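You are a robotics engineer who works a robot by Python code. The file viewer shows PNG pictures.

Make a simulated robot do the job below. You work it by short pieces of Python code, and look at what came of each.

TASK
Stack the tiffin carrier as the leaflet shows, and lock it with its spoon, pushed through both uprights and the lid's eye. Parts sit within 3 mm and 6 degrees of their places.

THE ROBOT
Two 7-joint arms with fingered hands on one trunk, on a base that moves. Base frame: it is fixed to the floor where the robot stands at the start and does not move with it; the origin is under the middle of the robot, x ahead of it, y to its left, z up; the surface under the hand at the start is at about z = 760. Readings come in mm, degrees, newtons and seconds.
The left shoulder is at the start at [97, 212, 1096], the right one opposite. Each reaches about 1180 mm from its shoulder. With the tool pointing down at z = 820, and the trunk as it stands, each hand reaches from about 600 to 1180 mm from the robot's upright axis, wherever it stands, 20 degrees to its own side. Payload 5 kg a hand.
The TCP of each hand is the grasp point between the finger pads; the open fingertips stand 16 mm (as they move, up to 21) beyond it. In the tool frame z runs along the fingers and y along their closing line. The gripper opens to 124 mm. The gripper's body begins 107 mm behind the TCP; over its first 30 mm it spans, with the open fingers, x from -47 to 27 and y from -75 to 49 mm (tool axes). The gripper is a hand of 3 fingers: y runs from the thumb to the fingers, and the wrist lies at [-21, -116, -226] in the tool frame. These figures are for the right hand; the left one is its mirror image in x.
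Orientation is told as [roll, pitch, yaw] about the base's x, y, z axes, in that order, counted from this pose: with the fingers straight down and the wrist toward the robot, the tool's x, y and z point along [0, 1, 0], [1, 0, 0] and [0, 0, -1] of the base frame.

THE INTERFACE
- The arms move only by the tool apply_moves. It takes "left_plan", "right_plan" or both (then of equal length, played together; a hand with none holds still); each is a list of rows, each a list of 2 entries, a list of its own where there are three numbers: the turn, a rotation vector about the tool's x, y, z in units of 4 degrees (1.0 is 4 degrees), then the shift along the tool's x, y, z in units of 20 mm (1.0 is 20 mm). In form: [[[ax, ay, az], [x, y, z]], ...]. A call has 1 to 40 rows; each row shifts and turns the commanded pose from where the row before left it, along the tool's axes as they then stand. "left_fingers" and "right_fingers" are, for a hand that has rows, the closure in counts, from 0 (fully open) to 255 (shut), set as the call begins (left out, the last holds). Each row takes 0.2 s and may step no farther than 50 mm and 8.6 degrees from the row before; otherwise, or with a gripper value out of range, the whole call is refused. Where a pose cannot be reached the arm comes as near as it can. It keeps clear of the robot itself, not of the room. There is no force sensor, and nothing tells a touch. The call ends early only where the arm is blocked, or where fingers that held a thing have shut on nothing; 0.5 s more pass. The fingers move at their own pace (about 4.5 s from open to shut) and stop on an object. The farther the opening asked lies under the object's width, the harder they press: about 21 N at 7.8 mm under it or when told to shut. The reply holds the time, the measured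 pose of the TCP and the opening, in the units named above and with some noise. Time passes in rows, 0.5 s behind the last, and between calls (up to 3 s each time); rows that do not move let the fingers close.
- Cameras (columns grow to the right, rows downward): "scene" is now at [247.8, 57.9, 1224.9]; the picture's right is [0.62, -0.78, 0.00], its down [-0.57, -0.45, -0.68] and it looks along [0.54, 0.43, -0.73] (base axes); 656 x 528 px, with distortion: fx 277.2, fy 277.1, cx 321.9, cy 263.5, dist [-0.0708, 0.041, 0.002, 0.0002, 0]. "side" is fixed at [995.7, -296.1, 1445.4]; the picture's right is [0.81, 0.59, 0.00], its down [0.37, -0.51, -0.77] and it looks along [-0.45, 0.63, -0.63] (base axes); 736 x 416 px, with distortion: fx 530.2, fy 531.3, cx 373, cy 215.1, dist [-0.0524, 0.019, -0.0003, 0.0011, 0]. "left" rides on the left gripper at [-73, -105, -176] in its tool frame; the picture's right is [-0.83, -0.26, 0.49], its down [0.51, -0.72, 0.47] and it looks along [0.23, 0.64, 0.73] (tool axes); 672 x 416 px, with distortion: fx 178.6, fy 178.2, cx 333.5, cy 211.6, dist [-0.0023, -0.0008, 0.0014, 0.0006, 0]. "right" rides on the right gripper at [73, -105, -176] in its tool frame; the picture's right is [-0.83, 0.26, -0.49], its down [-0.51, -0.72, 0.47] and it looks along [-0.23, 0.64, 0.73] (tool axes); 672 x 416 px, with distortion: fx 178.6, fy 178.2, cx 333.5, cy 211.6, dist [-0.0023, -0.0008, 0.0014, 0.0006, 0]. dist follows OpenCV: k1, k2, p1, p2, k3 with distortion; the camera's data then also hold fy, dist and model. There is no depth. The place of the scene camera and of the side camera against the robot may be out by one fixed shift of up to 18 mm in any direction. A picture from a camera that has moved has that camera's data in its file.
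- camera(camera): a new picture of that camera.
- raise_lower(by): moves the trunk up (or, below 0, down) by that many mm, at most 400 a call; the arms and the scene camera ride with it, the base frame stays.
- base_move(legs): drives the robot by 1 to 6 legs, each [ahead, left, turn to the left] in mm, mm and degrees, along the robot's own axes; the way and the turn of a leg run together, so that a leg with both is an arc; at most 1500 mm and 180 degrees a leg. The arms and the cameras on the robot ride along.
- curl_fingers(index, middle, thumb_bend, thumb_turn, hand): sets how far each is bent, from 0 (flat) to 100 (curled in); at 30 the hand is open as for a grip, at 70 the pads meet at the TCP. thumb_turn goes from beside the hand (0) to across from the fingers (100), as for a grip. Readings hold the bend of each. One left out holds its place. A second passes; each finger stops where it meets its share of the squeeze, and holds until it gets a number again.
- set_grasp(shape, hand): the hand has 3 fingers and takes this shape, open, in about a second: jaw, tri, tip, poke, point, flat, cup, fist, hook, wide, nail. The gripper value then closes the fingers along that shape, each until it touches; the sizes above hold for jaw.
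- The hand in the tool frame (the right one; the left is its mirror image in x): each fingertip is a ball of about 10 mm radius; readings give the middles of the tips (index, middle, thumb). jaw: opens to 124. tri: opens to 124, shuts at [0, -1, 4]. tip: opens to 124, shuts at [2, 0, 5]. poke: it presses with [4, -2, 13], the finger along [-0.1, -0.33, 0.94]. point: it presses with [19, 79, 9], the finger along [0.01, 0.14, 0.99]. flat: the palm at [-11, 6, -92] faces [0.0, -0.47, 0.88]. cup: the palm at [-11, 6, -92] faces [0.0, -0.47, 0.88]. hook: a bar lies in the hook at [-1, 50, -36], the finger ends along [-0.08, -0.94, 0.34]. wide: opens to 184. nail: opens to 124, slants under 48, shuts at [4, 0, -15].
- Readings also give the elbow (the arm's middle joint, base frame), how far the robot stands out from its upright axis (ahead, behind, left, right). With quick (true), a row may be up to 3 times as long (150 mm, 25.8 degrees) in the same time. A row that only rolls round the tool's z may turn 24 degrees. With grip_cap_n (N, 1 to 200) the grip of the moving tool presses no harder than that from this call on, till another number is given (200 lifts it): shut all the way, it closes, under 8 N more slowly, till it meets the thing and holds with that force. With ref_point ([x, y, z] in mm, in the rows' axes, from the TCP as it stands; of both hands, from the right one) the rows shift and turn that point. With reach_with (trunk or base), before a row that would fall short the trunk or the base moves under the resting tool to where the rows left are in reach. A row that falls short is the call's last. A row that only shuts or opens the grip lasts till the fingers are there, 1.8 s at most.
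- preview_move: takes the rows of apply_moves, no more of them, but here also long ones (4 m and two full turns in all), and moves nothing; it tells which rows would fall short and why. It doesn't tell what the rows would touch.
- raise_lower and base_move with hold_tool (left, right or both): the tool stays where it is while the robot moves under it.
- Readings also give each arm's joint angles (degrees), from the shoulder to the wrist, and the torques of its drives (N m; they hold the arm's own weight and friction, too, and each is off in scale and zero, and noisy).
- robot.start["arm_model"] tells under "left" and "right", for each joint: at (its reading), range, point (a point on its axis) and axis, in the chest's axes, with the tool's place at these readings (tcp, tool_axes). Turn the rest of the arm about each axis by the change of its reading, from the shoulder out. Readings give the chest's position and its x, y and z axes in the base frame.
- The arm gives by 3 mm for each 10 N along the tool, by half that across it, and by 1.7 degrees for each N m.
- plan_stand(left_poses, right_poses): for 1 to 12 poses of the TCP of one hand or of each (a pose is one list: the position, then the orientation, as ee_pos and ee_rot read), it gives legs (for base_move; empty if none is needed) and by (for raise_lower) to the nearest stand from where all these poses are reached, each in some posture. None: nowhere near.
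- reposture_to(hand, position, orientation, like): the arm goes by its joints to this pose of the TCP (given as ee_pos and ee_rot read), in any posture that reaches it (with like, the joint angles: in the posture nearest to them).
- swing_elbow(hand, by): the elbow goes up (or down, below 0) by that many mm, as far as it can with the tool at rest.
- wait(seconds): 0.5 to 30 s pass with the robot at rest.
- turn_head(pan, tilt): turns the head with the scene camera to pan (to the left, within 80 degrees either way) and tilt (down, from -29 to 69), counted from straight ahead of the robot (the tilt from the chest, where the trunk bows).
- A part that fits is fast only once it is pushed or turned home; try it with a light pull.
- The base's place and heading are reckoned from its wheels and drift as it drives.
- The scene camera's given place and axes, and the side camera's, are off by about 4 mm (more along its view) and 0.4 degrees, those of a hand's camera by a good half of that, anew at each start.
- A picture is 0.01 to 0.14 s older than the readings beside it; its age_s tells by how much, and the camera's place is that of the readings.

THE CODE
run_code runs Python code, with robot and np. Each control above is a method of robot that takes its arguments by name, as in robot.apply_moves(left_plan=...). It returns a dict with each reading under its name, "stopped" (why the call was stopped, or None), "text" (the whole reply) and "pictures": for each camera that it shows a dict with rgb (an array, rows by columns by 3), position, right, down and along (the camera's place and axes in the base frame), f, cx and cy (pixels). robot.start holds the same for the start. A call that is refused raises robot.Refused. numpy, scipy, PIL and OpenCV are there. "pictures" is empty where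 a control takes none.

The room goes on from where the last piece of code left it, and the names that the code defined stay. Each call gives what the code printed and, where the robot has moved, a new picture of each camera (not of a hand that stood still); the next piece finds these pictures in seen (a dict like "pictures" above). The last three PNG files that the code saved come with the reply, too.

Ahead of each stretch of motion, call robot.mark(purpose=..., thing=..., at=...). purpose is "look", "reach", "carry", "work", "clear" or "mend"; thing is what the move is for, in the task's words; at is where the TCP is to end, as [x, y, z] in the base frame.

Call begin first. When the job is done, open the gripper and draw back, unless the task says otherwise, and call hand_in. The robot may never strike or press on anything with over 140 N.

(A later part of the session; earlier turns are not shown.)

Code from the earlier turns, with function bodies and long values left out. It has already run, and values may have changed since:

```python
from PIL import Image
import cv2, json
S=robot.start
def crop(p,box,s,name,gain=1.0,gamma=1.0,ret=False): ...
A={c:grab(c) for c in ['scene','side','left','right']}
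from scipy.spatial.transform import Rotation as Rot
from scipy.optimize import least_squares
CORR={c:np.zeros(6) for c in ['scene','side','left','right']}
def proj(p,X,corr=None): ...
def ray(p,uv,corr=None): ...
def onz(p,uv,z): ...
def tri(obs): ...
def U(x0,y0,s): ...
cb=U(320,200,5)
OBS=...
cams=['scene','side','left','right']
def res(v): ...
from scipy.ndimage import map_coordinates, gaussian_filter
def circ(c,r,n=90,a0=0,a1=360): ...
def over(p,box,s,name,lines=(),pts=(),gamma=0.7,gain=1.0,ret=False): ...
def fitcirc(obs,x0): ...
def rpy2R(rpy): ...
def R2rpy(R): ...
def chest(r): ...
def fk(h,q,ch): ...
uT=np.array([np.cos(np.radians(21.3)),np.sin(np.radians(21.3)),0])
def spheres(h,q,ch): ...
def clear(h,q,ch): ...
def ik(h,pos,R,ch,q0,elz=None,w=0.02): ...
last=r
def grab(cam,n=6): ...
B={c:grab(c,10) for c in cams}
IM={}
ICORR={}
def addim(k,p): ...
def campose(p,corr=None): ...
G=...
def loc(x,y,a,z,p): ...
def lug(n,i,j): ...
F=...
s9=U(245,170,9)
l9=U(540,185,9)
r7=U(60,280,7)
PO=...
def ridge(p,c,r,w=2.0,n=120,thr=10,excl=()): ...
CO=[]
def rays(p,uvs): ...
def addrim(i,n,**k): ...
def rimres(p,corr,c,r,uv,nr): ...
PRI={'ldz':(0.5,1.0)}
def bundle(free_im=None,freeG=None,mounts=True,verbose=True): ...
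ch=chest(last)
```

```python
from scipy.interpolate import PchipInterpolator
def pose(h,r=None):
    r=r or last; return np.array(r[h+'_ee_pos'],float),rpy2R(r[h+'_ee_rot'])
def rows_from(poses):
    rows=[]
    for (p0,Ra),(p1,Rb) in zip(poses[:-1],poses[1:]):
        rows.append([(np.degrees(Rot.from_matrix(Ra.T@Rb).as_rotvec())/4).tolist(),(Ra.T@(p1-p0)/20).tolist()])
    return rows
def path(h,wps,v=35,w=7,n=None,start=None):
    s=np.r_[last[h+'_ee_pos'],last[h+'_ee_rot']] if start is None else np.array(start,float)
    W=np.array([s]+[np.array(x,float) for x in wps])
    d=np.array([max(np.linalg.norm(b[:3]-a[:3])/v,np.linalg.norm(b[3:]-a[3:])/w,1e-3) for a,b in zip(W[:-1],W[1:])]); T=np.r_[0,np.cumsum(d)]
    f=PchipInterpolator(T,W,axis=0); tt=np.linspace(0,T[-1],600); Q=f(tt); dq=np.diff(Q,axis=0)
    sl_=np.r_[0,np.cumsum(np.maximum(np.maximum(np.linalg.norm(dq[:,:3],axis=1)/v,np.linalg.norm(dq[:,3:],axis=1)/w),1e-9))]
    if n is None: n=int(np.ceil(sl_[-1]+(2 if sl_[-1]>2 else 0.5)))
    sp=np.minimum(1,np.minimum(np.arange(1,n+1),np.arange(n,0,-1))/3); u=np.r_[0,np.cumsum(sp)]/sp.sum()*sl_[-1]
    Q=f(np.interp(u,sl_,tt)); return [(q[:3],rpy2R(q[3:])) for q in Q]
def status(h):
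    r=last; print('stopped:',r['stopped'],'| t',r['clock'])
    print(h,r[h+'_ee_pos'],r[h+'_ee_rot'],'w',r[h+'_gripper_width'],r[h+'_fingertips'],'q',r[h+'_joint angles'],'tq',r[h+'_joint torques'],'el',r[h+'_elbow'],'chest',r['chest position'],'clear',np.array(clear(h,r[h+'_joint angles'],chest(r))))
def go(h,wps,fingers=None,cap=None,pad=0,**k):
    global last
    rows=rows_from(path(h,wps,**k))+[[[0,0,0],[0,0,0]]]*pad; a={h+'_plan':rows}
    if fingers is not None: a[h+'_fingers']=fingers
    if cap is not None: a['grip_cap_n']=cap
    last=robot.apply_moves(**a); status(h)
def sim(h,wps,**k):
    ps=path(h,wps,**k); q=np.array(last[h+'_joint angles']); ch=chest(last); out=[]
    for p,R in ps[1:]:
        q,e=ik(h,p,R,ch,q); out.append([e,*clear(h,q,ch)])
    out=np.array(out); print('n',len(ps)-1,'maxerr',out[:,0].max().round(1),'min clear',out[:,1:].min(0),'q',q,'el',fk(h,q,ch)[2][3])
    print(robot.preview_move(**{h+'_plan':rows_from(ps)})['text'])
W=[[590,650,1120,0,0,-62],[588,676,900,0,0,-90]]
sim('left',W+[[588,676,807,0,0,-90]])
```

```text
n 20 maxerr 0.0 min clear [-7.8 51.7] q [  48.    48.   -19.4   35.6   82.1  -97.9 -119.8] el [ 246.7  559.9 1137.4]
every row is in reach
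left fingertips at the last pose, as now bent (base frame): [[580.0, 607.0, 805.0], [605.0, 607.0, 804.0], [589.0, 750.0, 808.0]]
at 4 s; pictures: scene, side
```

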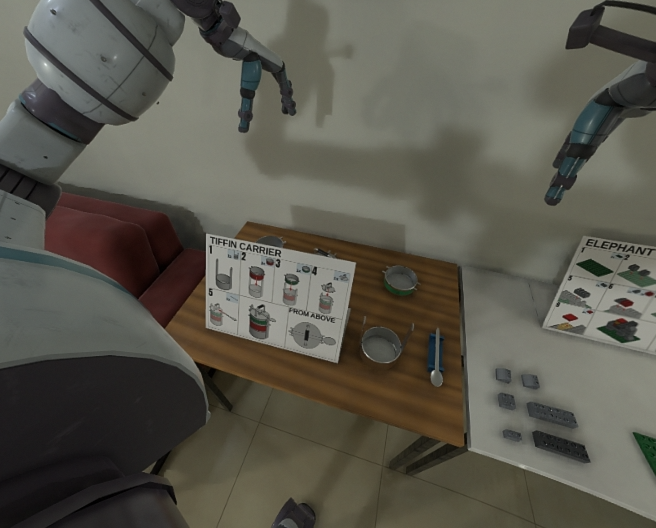

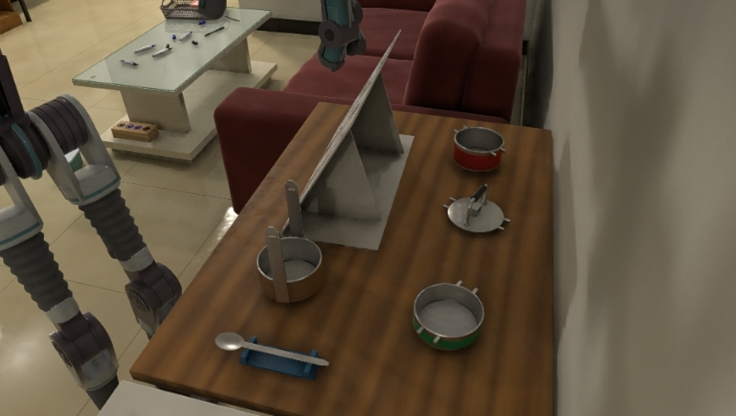

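```python
robot.mark(purpose="reach",thing="red tin",at=[588,676,807])
go('left',W)
C1=addim('C1',grab('left')); Cs=grab('side')
def tinlines(n,g=None):
    g=g or G; return [circ([g[n+'x'],g[n+'y'],g[n+'z']],g['rr'])]
allpts=lambda:[F[k](G) for k in F]
over(C1,(250,0,672,416),3,'a.png',lines=tinlines('r')+tinlines('g')+tinlines('l'),pts=allpts())
```

```text
stopped: None | t 7.9
left [587.8, 677.7, 902.6] [0.4, -0.1, -89.9] w 123.6 [[-9.4, 70.7, 4.7], [15.5, 71.1, 5.0], [-0.3, -72.0, 2.1]] q [45.9, 53.2, -16.1, 48.5, 85.9, -103.1, -110.1] tq [26.45, 30.1, 8.83, 6.92, 1.16, -0.83, 0.45] el [215.0, 590.5, 1155.5] chest [-8.6, -0.5, 1375.4] clear [44.1 52.2]
at 8 s; pictures: scene, left, side, a.png
```

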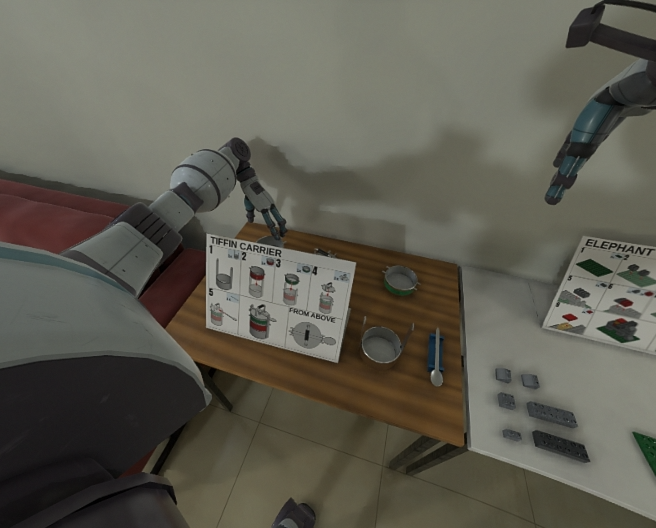

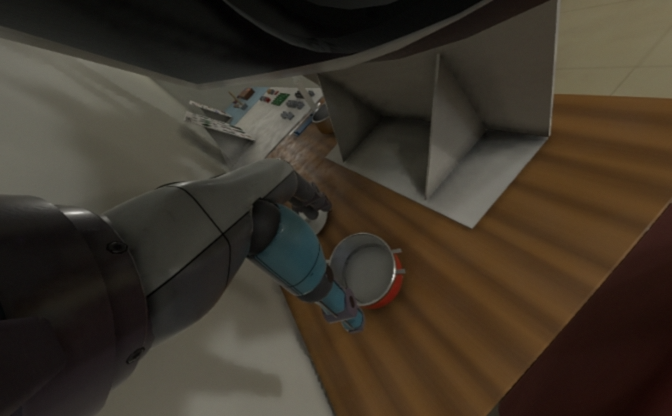

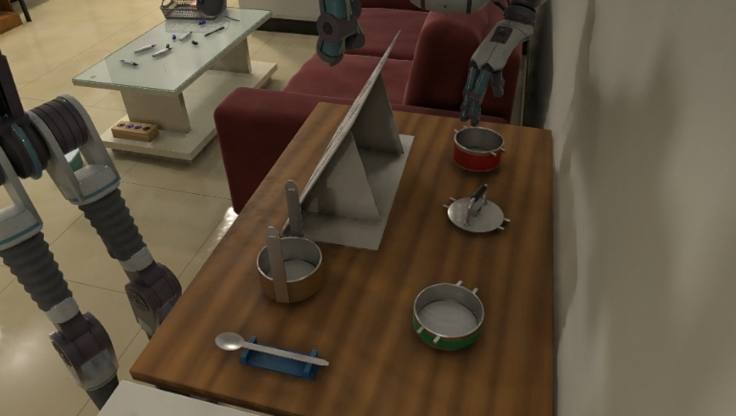

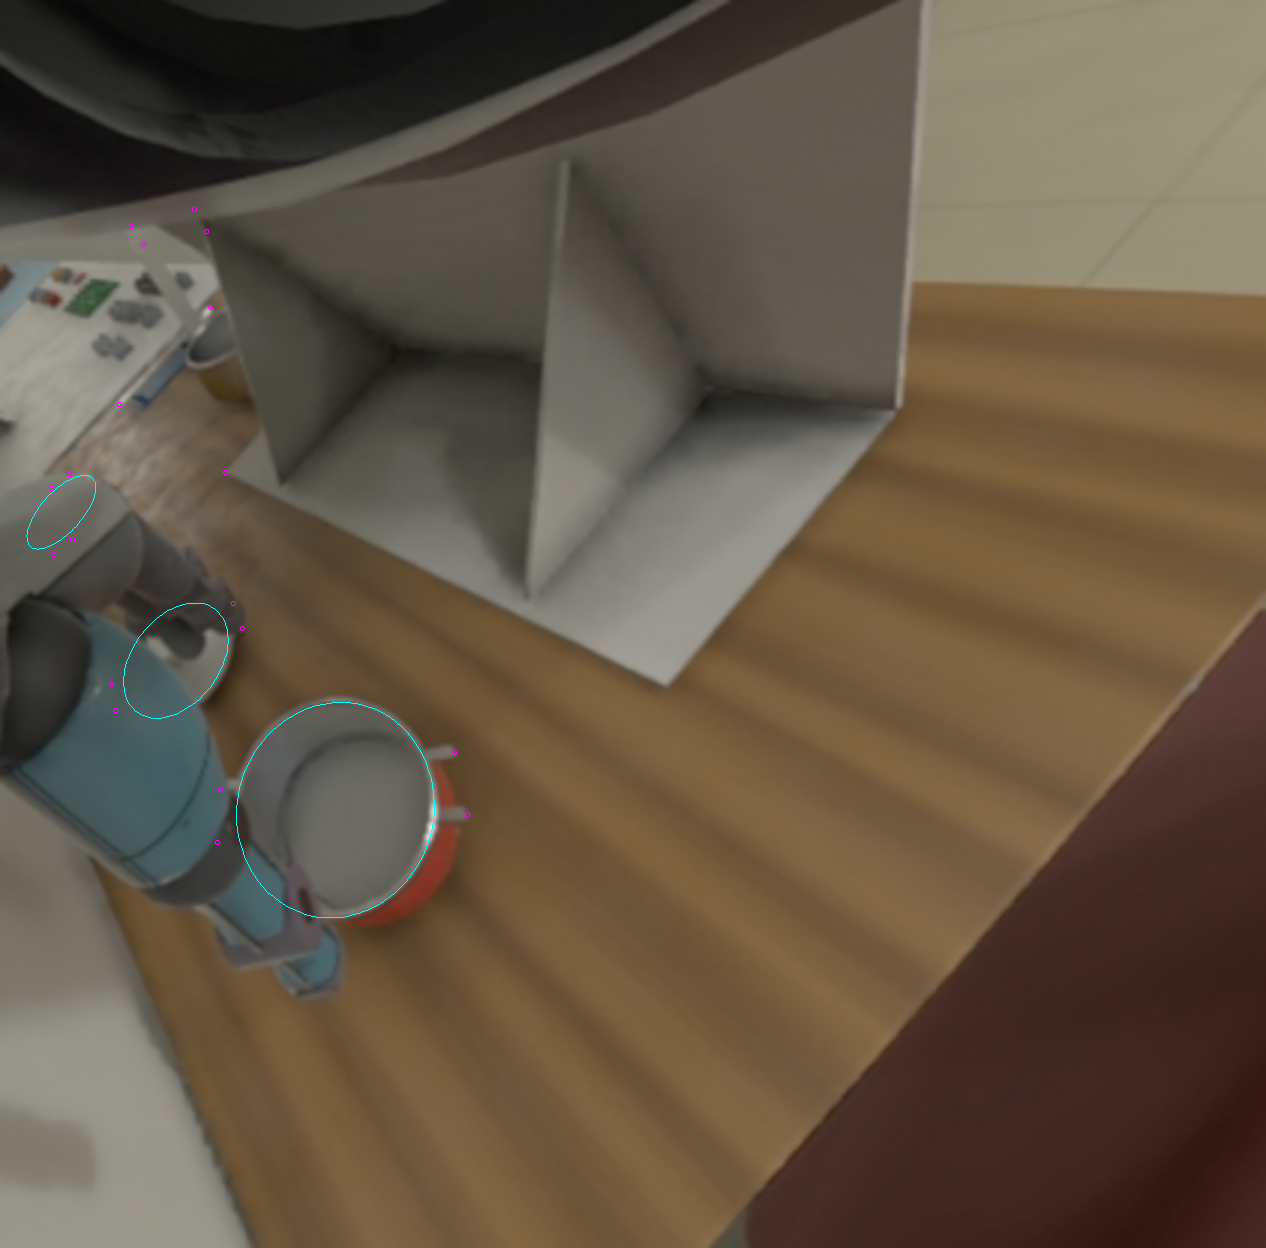

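```python
u3=U(250,0,3)
PO+=[('C1','rn-',np.array(u3(455,750)),.5),('C1','rn+',np.array(u3(468,813)),.5),('C1','leafc',np.array(u3(226,472)),.7)]
addrim('C1','r',thr=4,w=2.5,excl=[(0,110)]); bundle()
robot.mark(purpose="reach",thing="red tin",at=[588,676,807])
last=robot.swing_elbow(hand='left',by=150); status('left')
sim('left',[[588,676,807,0,0,-90]])
```

```text
{'bx': 505.9, 'by': 144.5, 'ba': 118.6, 'bz': 818.4, 'rr': 53.6, 'ud': 58.5, 'uz': 938.3, 'sz': 919.4, 'la': 66.2, 'lb': 14.5, 'ldz': 1.5, 'gx': 773.8, 'gy': 218.5, 'ga': 89.7, 'gz': 801.9, 'rx': 589.8, 'ry': 675.4, 'ra': -18.0, 'rz': 819.7, 'lx': 684.2, 'ly': 489.7, 'lya': 1.9, 'lz': 774.4, 'stx': 677.8, 'sty': 39.6, 'stz': 784.7, 'sbx': 508.6, 'sby': -29.8, 'cx': 583.1, 'cy': 293.6, 'cz': 765.7}
scene [9.56, -7.54, -1.21, 0.06, 0.15, 0.07]
side [6.54, 2.24, -4.2, 0.06, -0.2, 0.08]
left [0.26, 0.21, 1.54, 0.0, 0.01, -0.16]
right [0.22, 0.28, -2.8, 0.05, -0.02, 0.07]
Ascene [0.22, 0.11, -0.12, 0.04, -0.03, 0.01]
Aleft [-0.1, -0.07, 0.08, 0.03, -0.06, -0.08]
Aright [-0.09, -0.16, -0.39, 0.03, -0.03, 0.12]
Bscene [-0.18, -0.15, 0.11, -0.03, 0.04, -0.01]
Bleft [0.13, 0.02, 0.09, -0.01, 0.07, 0.02]
Bright [0.14, 0.22, 0.01, -0.01, 0.02, -0.08]
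C1 [0.02, 0.09, 0.08, -0.02, -0.0, -0.0]
big [('Aleft', 'g-n', [-0.1, -0.9])]
rims [('Ascene', 'b', 107, 0.2), ('Ascene', 'g', 75, 0.16), ('Aright', 'b', 67, 0.23), ('Aright', 'g', 49, 0.14), ('Aleft', 'g', 80, 0.18), ('Bside', 'b', 101, 0.17), ('Bside', 'g', 110, 0.16), ('Bside', 'r', 114, 0.19), ('Bleft', 'b', 77, 0.16), ('Bleft', 'g', 41, 0.12), ('Bleft', 'r', 77, 0.23), ('Bright', 'b', 56, 0.15), ('Bright', 'g', 46, 0.24), ('Bscene', 'b', 97, 0.19), ('Bscene', 'g', 47, 0.21), ('C1', 'r', 58, 0.13)]
stopped: None | t 10.7
left [588.5, 677.6, 902.0] [0.1, 0.2, -89.8] w 123.6 [[-9.4, 70.7, 4.7], [15.5, 71.1, 5.0], [-0.3, -72.0, 2.1]] q [84.0, 65.1, -103.2, 48.9, 138.7, -80.7, -118.8] tq [28.37, 10.28, 10.61, -7.04, 1.09, -1.15, 0.47] el [234.9, 630.2, 1302.3] chest [-7.7, -0.4, 1374.4] clear [117.2  51.7]
n 5 maxerr 0.0 min clear [52.1 51.6] q [  74.    56.7 -102.    35.   144.   -80.2 -127.6] el [ 273.2  592.2 1241. ]
every row is in reach
left fingertips at the last pose, as now bent (base frame): [[579.0, 605.0, 804.0], [604.0, 605.0, 803.0], [588.0, 748.0, 806.0]]
at 11 s; pictures: scene, side
```

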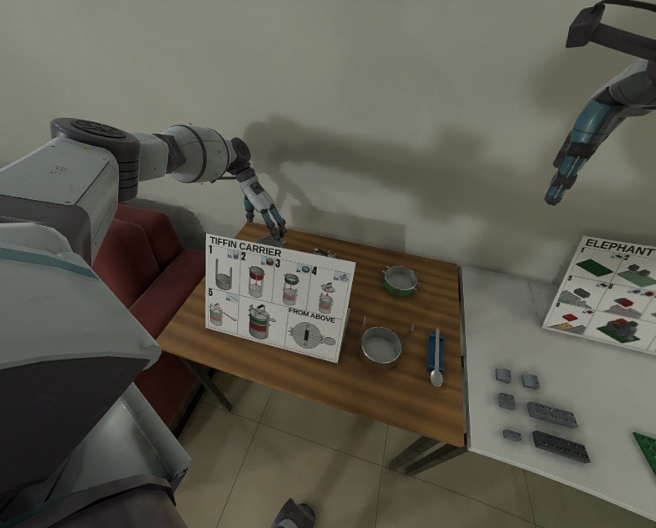

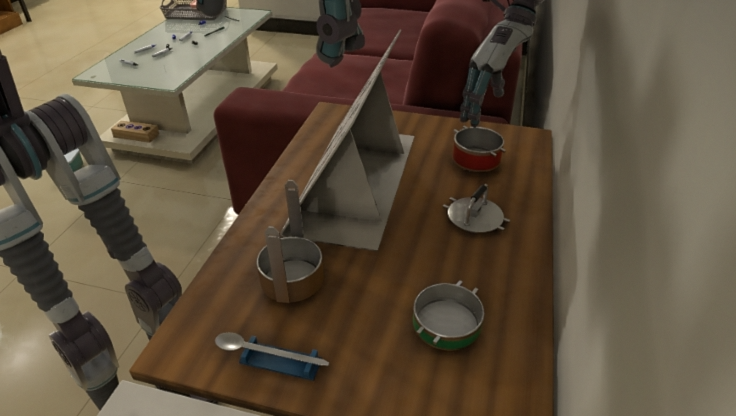

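```python
go('left',[[588,676,807,0,0,-90]],v=25)
C2=addim('C2',grab('left')); Cs=grab('side')
over(C2,(270,160,450,350),6,'a.png',lines=tinlines('r'),pts=allpts())
def tips(h): 
    p,R=pose(h); return [p+R@np.array(f) for f in last[h+'_fingertips']]
over(Cs,(430,80,540,190),8,'b.png',lines=tinlines('r'),pts=tips('left'))
```

```text
stopped: None | t 12.3
left [587.2, 676.8, 809.1] [0.2, 0.2, -89.8] w 123.6 [[-9.4, 70.7, 4.7], [15.5, 71.1, 5.0], [-0.3, -72.0, 2.1]] q [72.7, 57.4, -98.9, 36.0, 141.5, -79.9, -126.5] tq [29.83, 15.47, 6.8, -7.78, 0.95, -1.21, 0.56] el [267.3, 595.2, 1241.2] chest [-9.3, -0.9, 1374.4] clear [49.9 54.8]
at 12 s; pictures: scene, left, side, a.png, b.png
```

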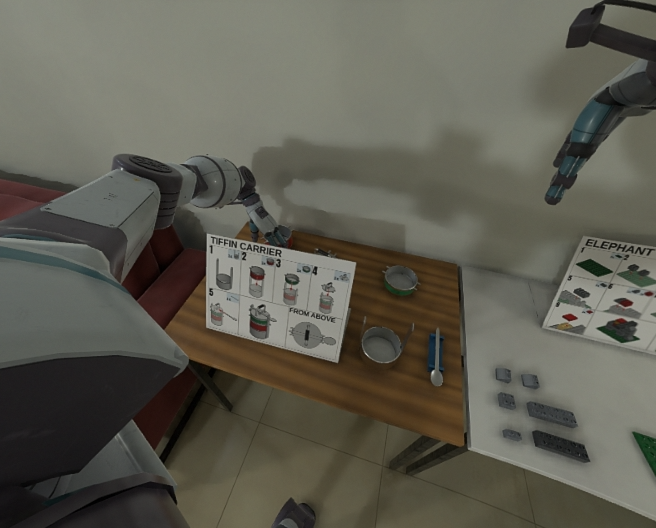

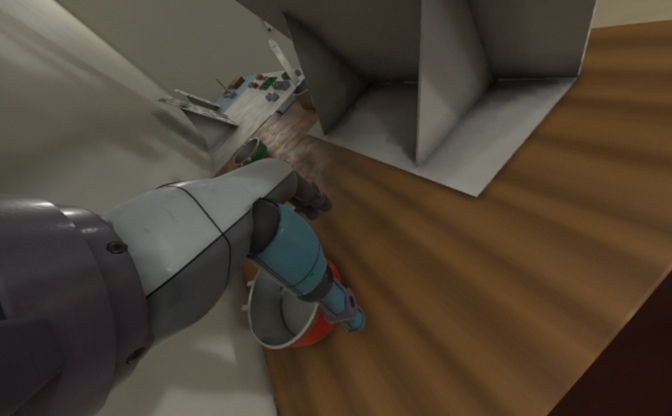

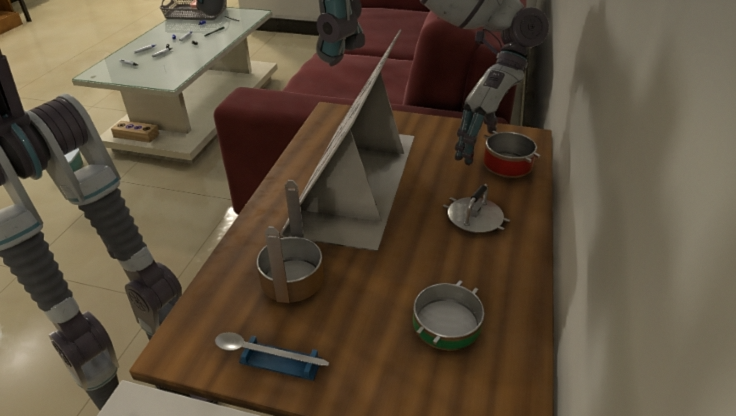

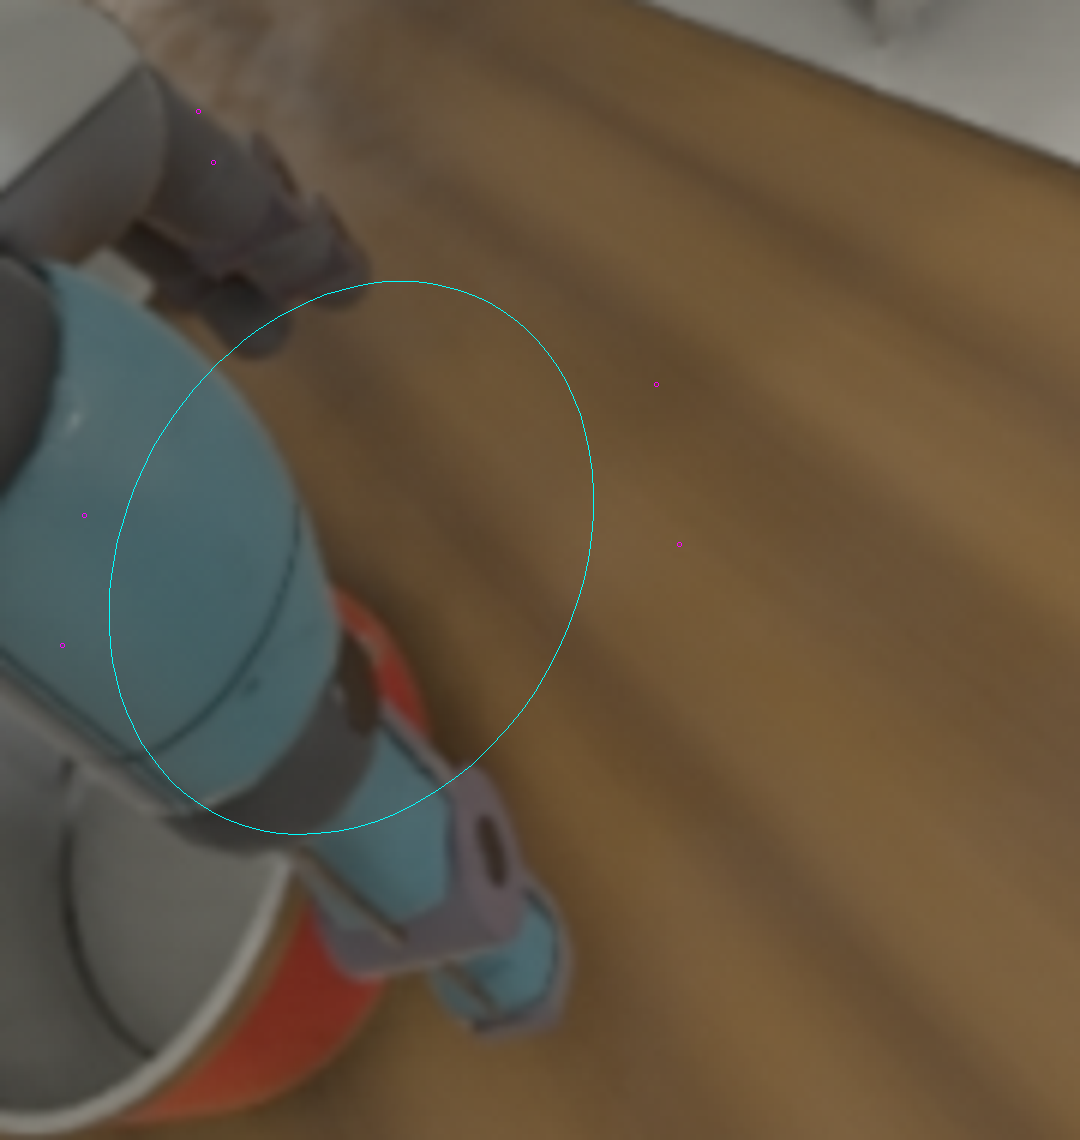

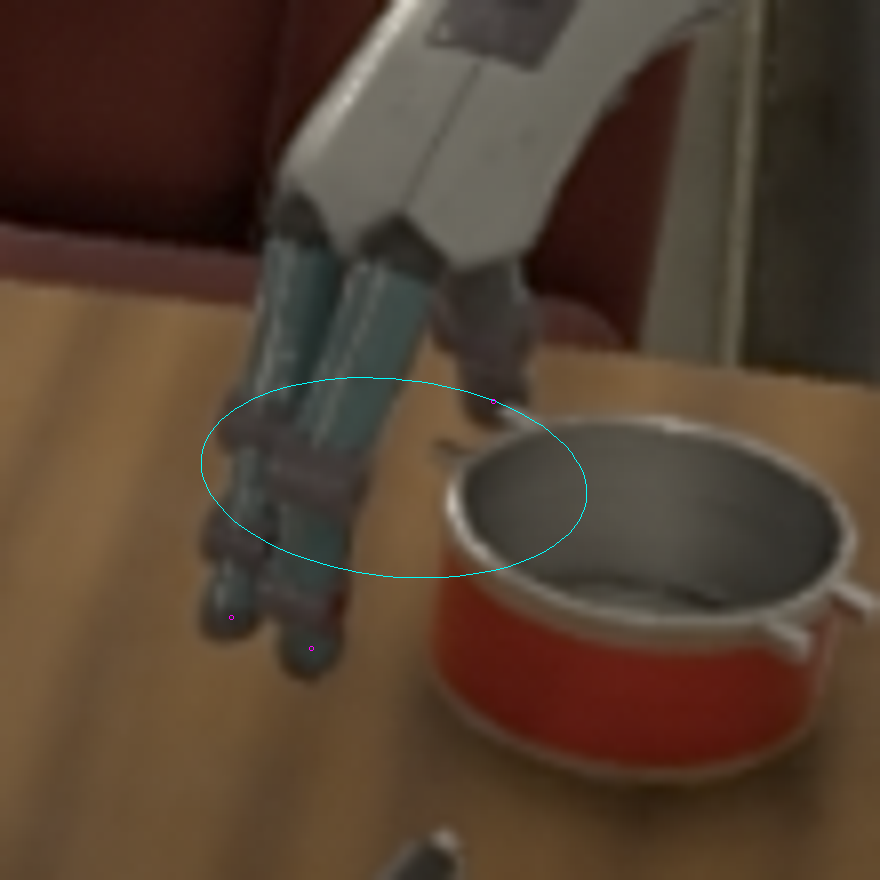

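```python
print(last['text'])
u8=U(430,80,8)
ob=[onz(Cs,u8(*q),G['rz']) for q in [(455,500),(520,435),(660,425),(800,475),(848,545),(780,605),(660,618),(520,578)]]
o=least_squares(lambda v:[np.linalg.norm(x[:2]-v)-G['rr'] for x in ob],[650,680]); print(o.x,o.fun)
lg=[onz(Cs,u8(*q),G['rz']-1.5) for q in [(437,447),(497,408),(806,646),(876,606)]]; print(lg)
print([ (k,proj(Cs,F[k](G))) for k in ['ln+','lf-']])
d=np.abs(Cs['rgb']-B['side']['rgb']).max(2); Image.fromarray(np.clip(d*5,0,255).astype(np.uint8)).resize((1472,832)).save('b.png')
crop(C2,(225,230,385,370),7,'a.png',gamma=0.7)
over(C1,(290,180,430,350),7,'c.png',lines=tinlines('r'),pts=[np.array([587.8,677.7,902.6])+rpy2R([.4,-.1,-89.9])@np.array(f) for f in last['left_fingertips']])
```

```text
clock: 12.3
left_ee_pos: [587.2, 676.8, 809.1]
left_ee_rot: [0.2, 0.2, -89.8]
left_gripper_width: 123.6
left_shape: jaw
left_bend: [30.0, 30.0, 30.0, 97.0]
left_fingertips: [[-9.4, 70.7, 4.7], [15.5, 71.1, 5.0], [-0.3, -72.0, 2.1]]
left_joint angles: [72.7, 57.4, -98.9, 36.0, 141.5, -79.9, -126.5]
left_joint torques: [29.83, 15.47, 6.8, -7.78, 0.95, -1.21, 0.56]
left_elbow: [267.3, 595.2, 1241.2]
right_ee_pos: [693.4, -5.0, 1298.2]
right_ee_rot: [-0.1, 0.0, 0.1]
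right_gripper_width: 123.6
right_shape: jaw
right_bend: [30.0, 30.0, 30.0, 97.0]
right_fingertips: [[8.8, 71.6, 4.2], [-15.6, 72.5, 5.2], [0.0, -72.1, 2.7]]
right_joint angles: [81.5, 21.3, -48.5, 105.4, 42.7, -111.2, 55.5]
right_joint torques: [43.18, 2.25, 14.13, 6.02, -0.83, 0.85, -0.21]
right_elbow: [455.7, -359.7, 1259.2]
left joints allow a turn about the tool's z of: [50.0, -80.0]
trunk travel left (down, up): [-555.0, 9.0]
robot x, y, heading: [0.7, 4.7, 0.1]
stands out: [789.0, 260.0, 861.0, 449.0]
chest position: [-9.3, -0.9, 1374.4]
chest axes: [[0.9884, 0.0, -0.1521], [0.0, 1.0, 0.0], [0.1521, 0.0, 0.9884]]
head pan, tilt: [38.5, 46.8]
[657.7 697. ] [-0.4 -1.6 -2.5 -1.6  0.3 -1.8 -2.1 -1.6]
[array([592. , 698.4, 818.2]), array([596.2, 728.3, 818.2]), array([718.1, 663.9, 818.2]), array([725.8, 693.4, 818.2])]
[('ln+', array([449.5, 197.5])), ('lf-', array([503.5, 228.4]))]
at 12 s; pictures: b.png, a.png, c.png
```

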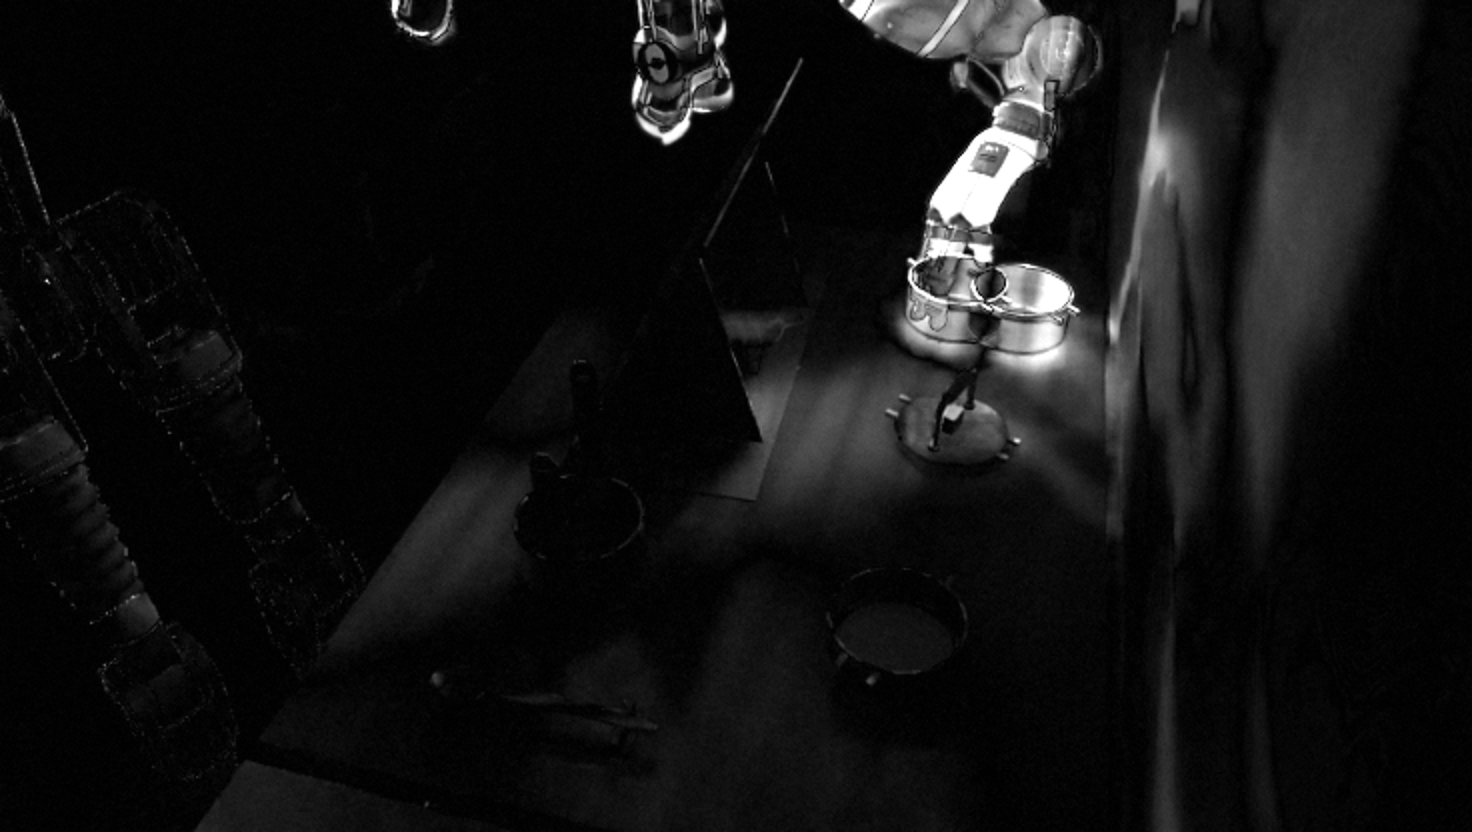

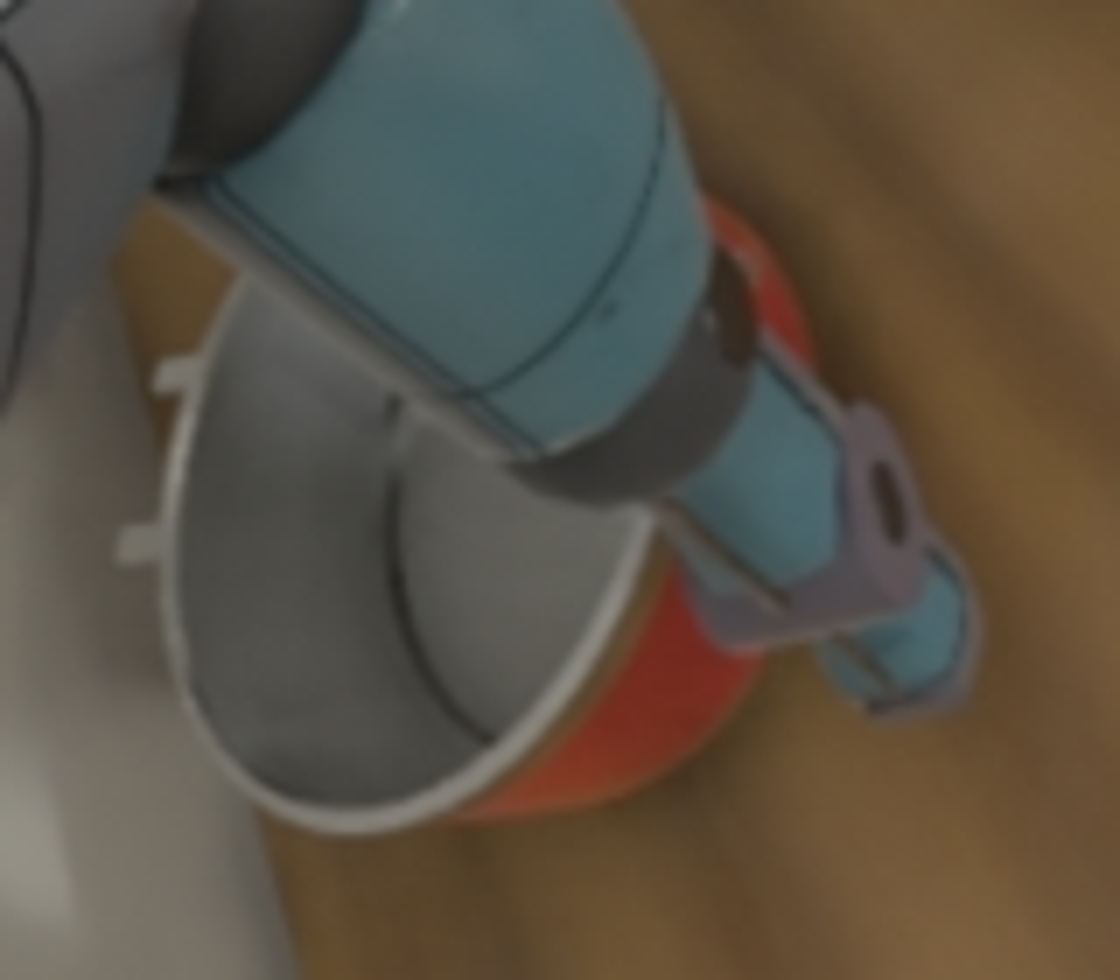

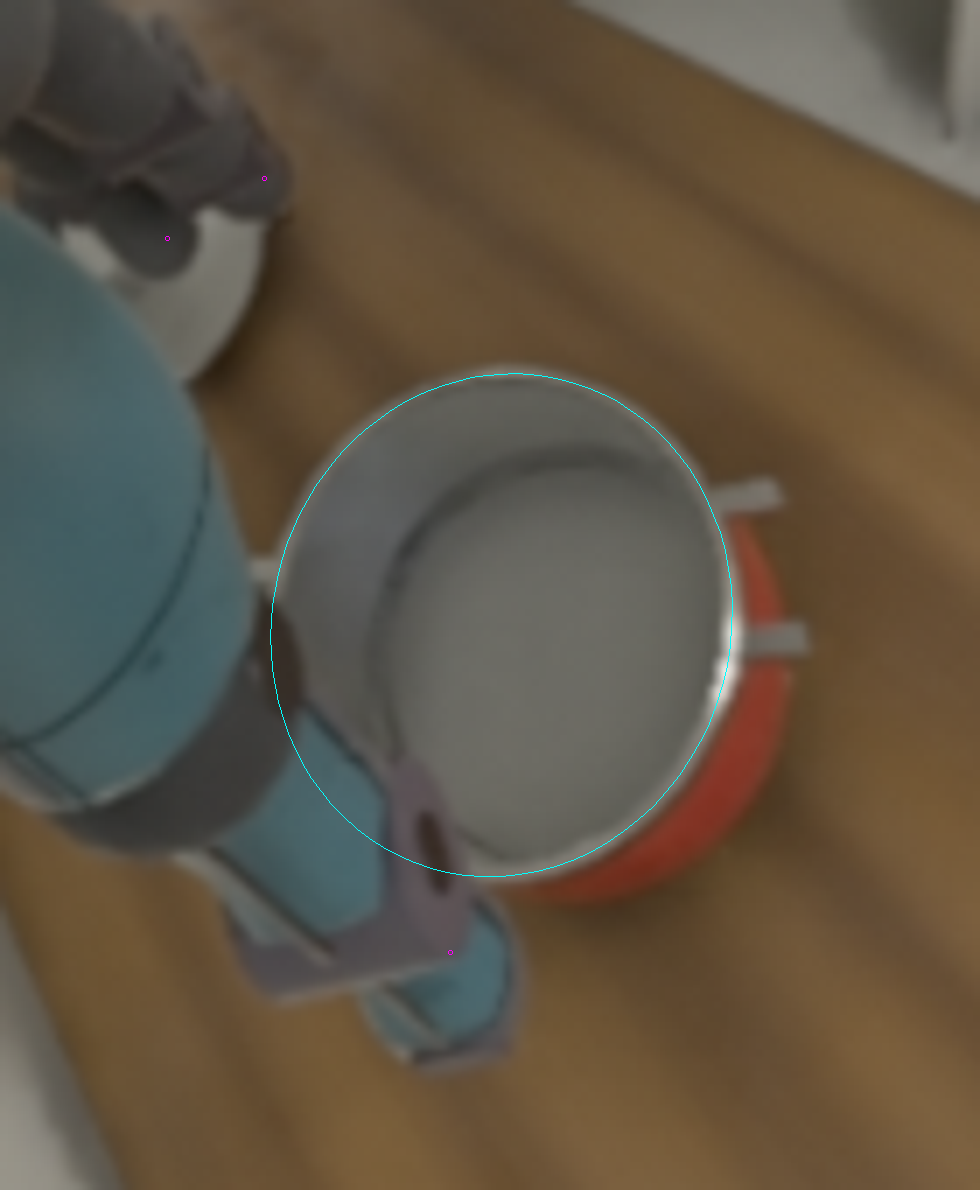

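```python
G.update(qx=658.,qy=696.5,qa=-15.2,qz=819.7)
F.update({'qn+':lug('q',-1,1),'qn-':lug('q',-1,-1),'qf+':lug('q',1,1),'qf-':lug('q',1,-1)})
addim('C2s',Cs); u7=U(225,230,7)
PO+=[('C2s',k,np.array(u8(*q)),.5) for k,q in zip(['qn-','qn+','qf-','qf+'],[(437,447),(497,408),(806,646),(876,606)])]
PO+=[('C2','qf-',np.array(u7(153,378)),.6),('C2','qf+',np.array(u7(117,548)),.6)]
print(addrim('C2s','q',thr=4),addrim('C2','q',thr=4,w=3,excl=[(140,310)]))
bundle(free_im=['C2'],freeG=['qx','qy','qa','qz'],mounts=False)
ch=chest(last)
for y in (60,75,90):
  for elz in (1150,1250,1400):
    q,e=ik('left',np.array([658,697,807]),rpy2R([0,0,y]),ch,np.array([70,65,-95,80,45,-65,110.]),elz=elz,w=0.005)
    print(y,'err %.1f'%e,q,'el',fk('left',q,ch)[2][3],np.array(clear('left',q,ch)))
W=[[585,678,860,0,0,-90],[598,680,920,0,0,-30],[622,688,920,0,0,35],[660,696,865,0,0,77]]
sim('left',W+[[660,696,807,0,0,77]])
```

```text
114 57
{'qx': 657.5, 'qy': 697.8, 'qa': -15.4, 'qz': 819.4}
C2 [-0.52, 0.39, -0.16, -0.05, -0.04, -0.01]
big [('Aleft', 'g-n', [-0.1, -0.9])]
rims [('Ascene', 'b', 107, 0.2), ('Ascene', 'g', 75, 0.16), ('Aright', 'b', 67, 0.23), ('Aright', 'g', 49, 0.14), ('Aleft', 'g', 80, 0.18), ('Bside', 'b', 101, 0.17), ('Bside', 'g', 110, 0.16), ('Bside', 'r', 114, 0.19), ('Bleft', 'b', 77, 0.16), ('Bleft', 'g', 41, 0.12), ('Bleft', 'r', 77, 0.23), ('Bright', 'b', 56, 0.15), ('Bright', 'g', 46, 0.24), ('Bscene', 'b', 97, 0.19), ('Bscene', 'g', 47, 0.21), ('C1', 'r', 58, 0.13), ('C2s', 'q', 114, 0.21), ('C2', 'q', 57, 0.4)]
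60 err 0.0 [ 35.9  59.5 -38.7  75.1  28.1 -64.2  78. ] el [ 154.7  611.9 1151. ] [-22.3  16.6]
60 err 0.0 [ 65.   66.7 -85.5  75.1  40.1 -55.2  93.4] el [ 196.8  636.  1250.3] [17.3 16.6]
60 err 0.0 [ 103.    57.6 -147.    75.1   53.   -39.7  113. ] el [ 284.9  604.2 1361.6] [58.7 16.6]
75 err 0.0 [ 41.1  57.6 -43.6  72.6  27.4 -73.7  91.1] el [ 180.6  601.5 1150.9] [-21.3  30.5]
75 err 0.0 [ 69.   63.6 -89.8  72.6  43.2 -64.4 105.1] el [ 222.9  623.6 1250.1] [24.9 30.5]
75 err 0.0 [ 102.2   54.1 -147.    72.6   61.9  -47.7  120.3] el [ 308.2  586.9 1359.2] [67.6 30.6]
90 err 0.0 [ 46.2  55.  -47.7  68.1  28.7 -82.2 102.4] el [ 209.8  587.5 1150.8] [-13.9  38.9]
90 err 0.0 [ 72.5  60.  -93.6  68.1  48.7 -72.2 115.3] el [ 251.6  607.5 1250. ] [33.  38.9]
90 err 0.0 [ 101.    50.4 -147.    68.2   72.4  -54.5  126.3] el [ 331.7  566.8 1353.6] [79.8 38.9]
n 30 maxerr 0.0 min clear [39.9 31.1] q [  79.7   62.3 -106.1   71.8   48.7  -61.9  110.3] el [ 246.4  618.3 1279.2]
every row is in reach
left fingertips at the last pose, as now bent (base frame): [[686.0, 762.0, 802.0], [662.0, 768.0, 801.0], [644.0, 625.0, 804.0]]
at 12 s; pictures: scene, side
```

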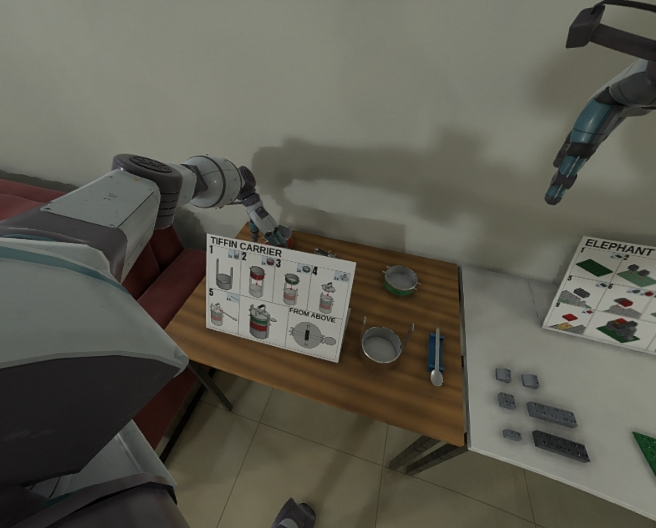

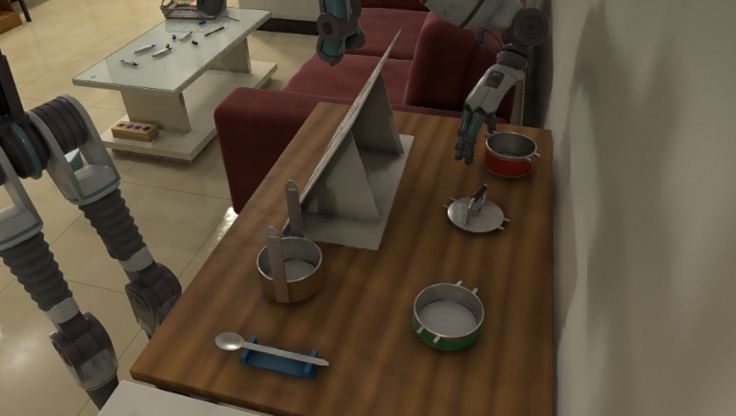

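```python
robot.mark(purpose="mend",thing="red tin",at=[659.5,697.3,808])
W=[[585,678,860,0,0,-90],[598,680,920,0,0,-30],[622,688,920,0,0,35],[659.5,697.3,855,0,0,77]]
go('left',W,v=25)
C3=addim('C3',grab('left')); Cs=grab('side')
over(C3,(270,160,450,350),6,'a.png',lines=tinlines('q'),pts=allpts())
over(Cs,(450,70,560,190),7,'b.png',lines=tinlines('q'),pts=tips('left'))
```

```text
stopped: None | t 18.4
left [659.1, 696.6, 854.9] [0.1, 0.4, 77.0] w 123.6 [[-9.4, 70.7, 4.7], [15.5, 71.1, 5.0], [-0.3, -72.0, 2.1]] q [86.3, 65.2, -109.1, 76.7, 50.6, -65.0, 109.0] tq [29.95, 7.04, 12.78, -5.15, -1.12, -0.72, 0.55] el [235.2, 632.3, 1309.6] chest [-7.0, 1.0, 1374.0] clear [74.7 31.2]
at 18 s; pictures: scene, left, side, a.png, b.png
```

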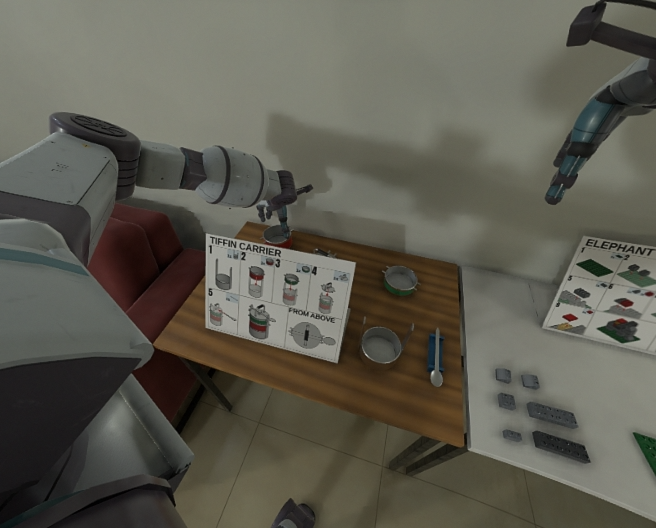

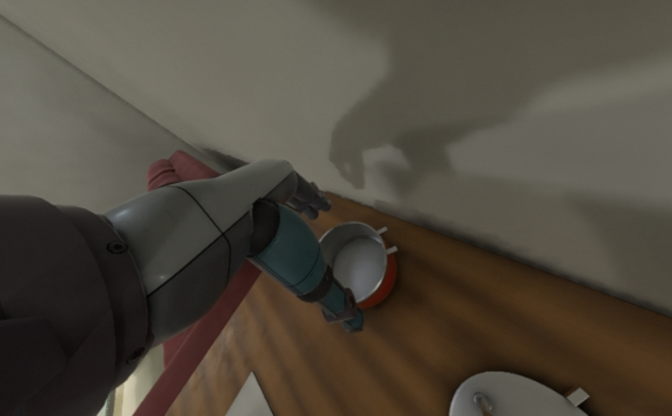

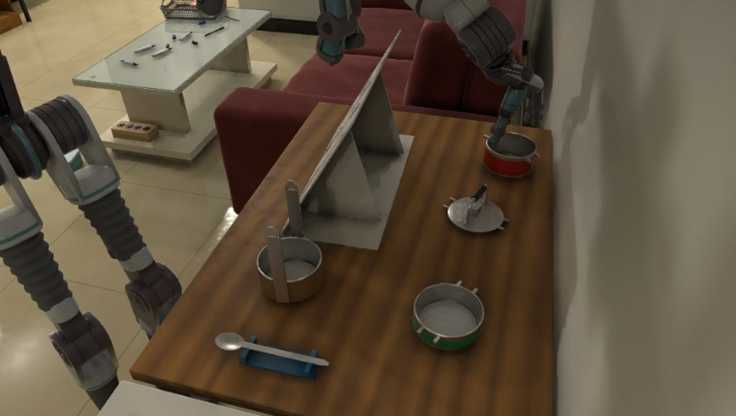

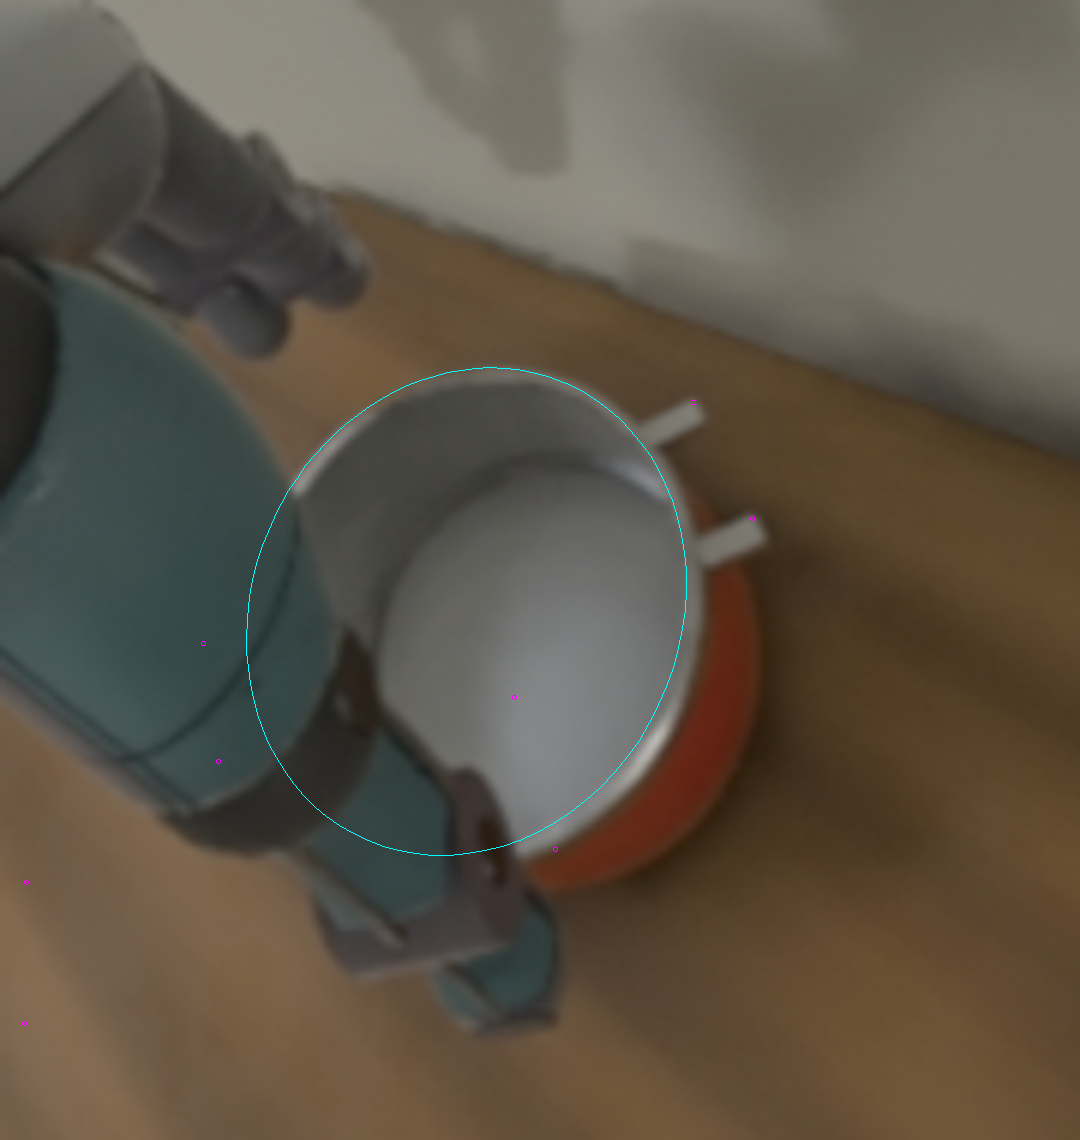

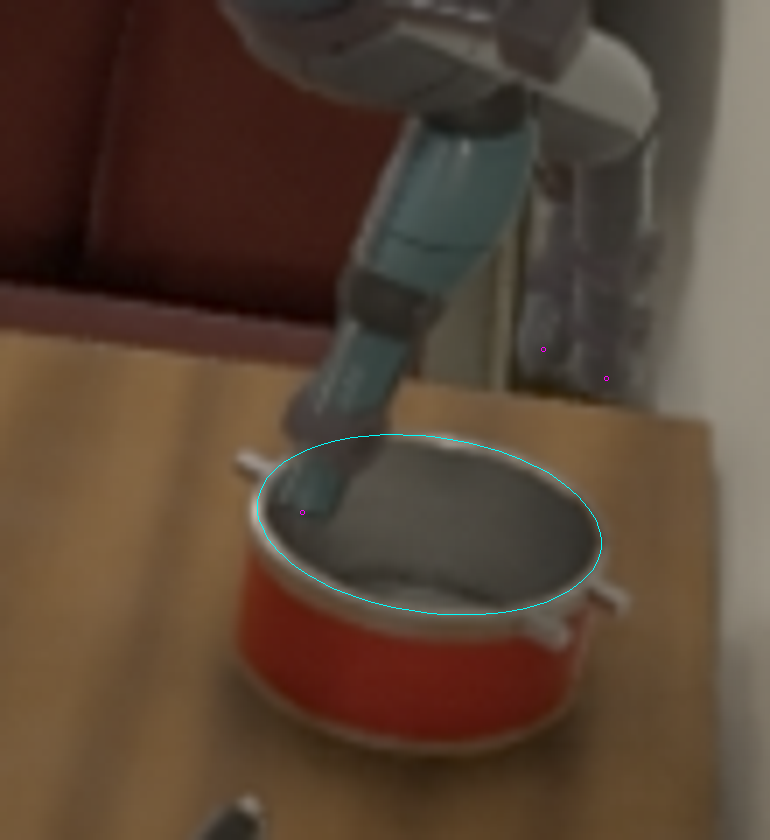

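```python
def camintool(p,r,h):
    t,R=pose(h,r); Rc,tc=campose(p,np.zeros(6)); return R.T@(tc-t),np.degrees(Rot.from_matrix(R.T@Rc).as_rotvec())
print(camintool(C3,last,'left'),camintool(A['left'],S,'left'),camintool(A['right'],S,'right'))
print(C3['position'],last['pictures']['left']['position'],seen['left']['position'])
u6=U(270,160,6)
PO+=[('C3','qf+',np.array(u6(702,409)),.5),('C3','qf-',np.array(u6(762,528)),.5)]
print(addrim('C3','q',thr=3,w=3.5,excl=[(130,250)]))
bundle()
```

```text
(array([ -72.9, -105. , -175.4]), array([ -31.8,  -48.9, -144.2])) (array([ -72.4, -104.5, -176.6]), array([ -31.7,  -48.7, -144.1])) (array([  74.1, -104.7, -173.9]), array([-31.8,  49. , 144.2]))
Traceback (most recent call last):
  File "code19", line 5, in <module>
    print(C3['position'],last['pictures']['left']['position'],seen['left']['position'])
                         ~~~~~~~~~~~~~~~~^^^^^^^^
KeyError: 'left'
at 18 s; pictures: none, as the robot has not moved
```

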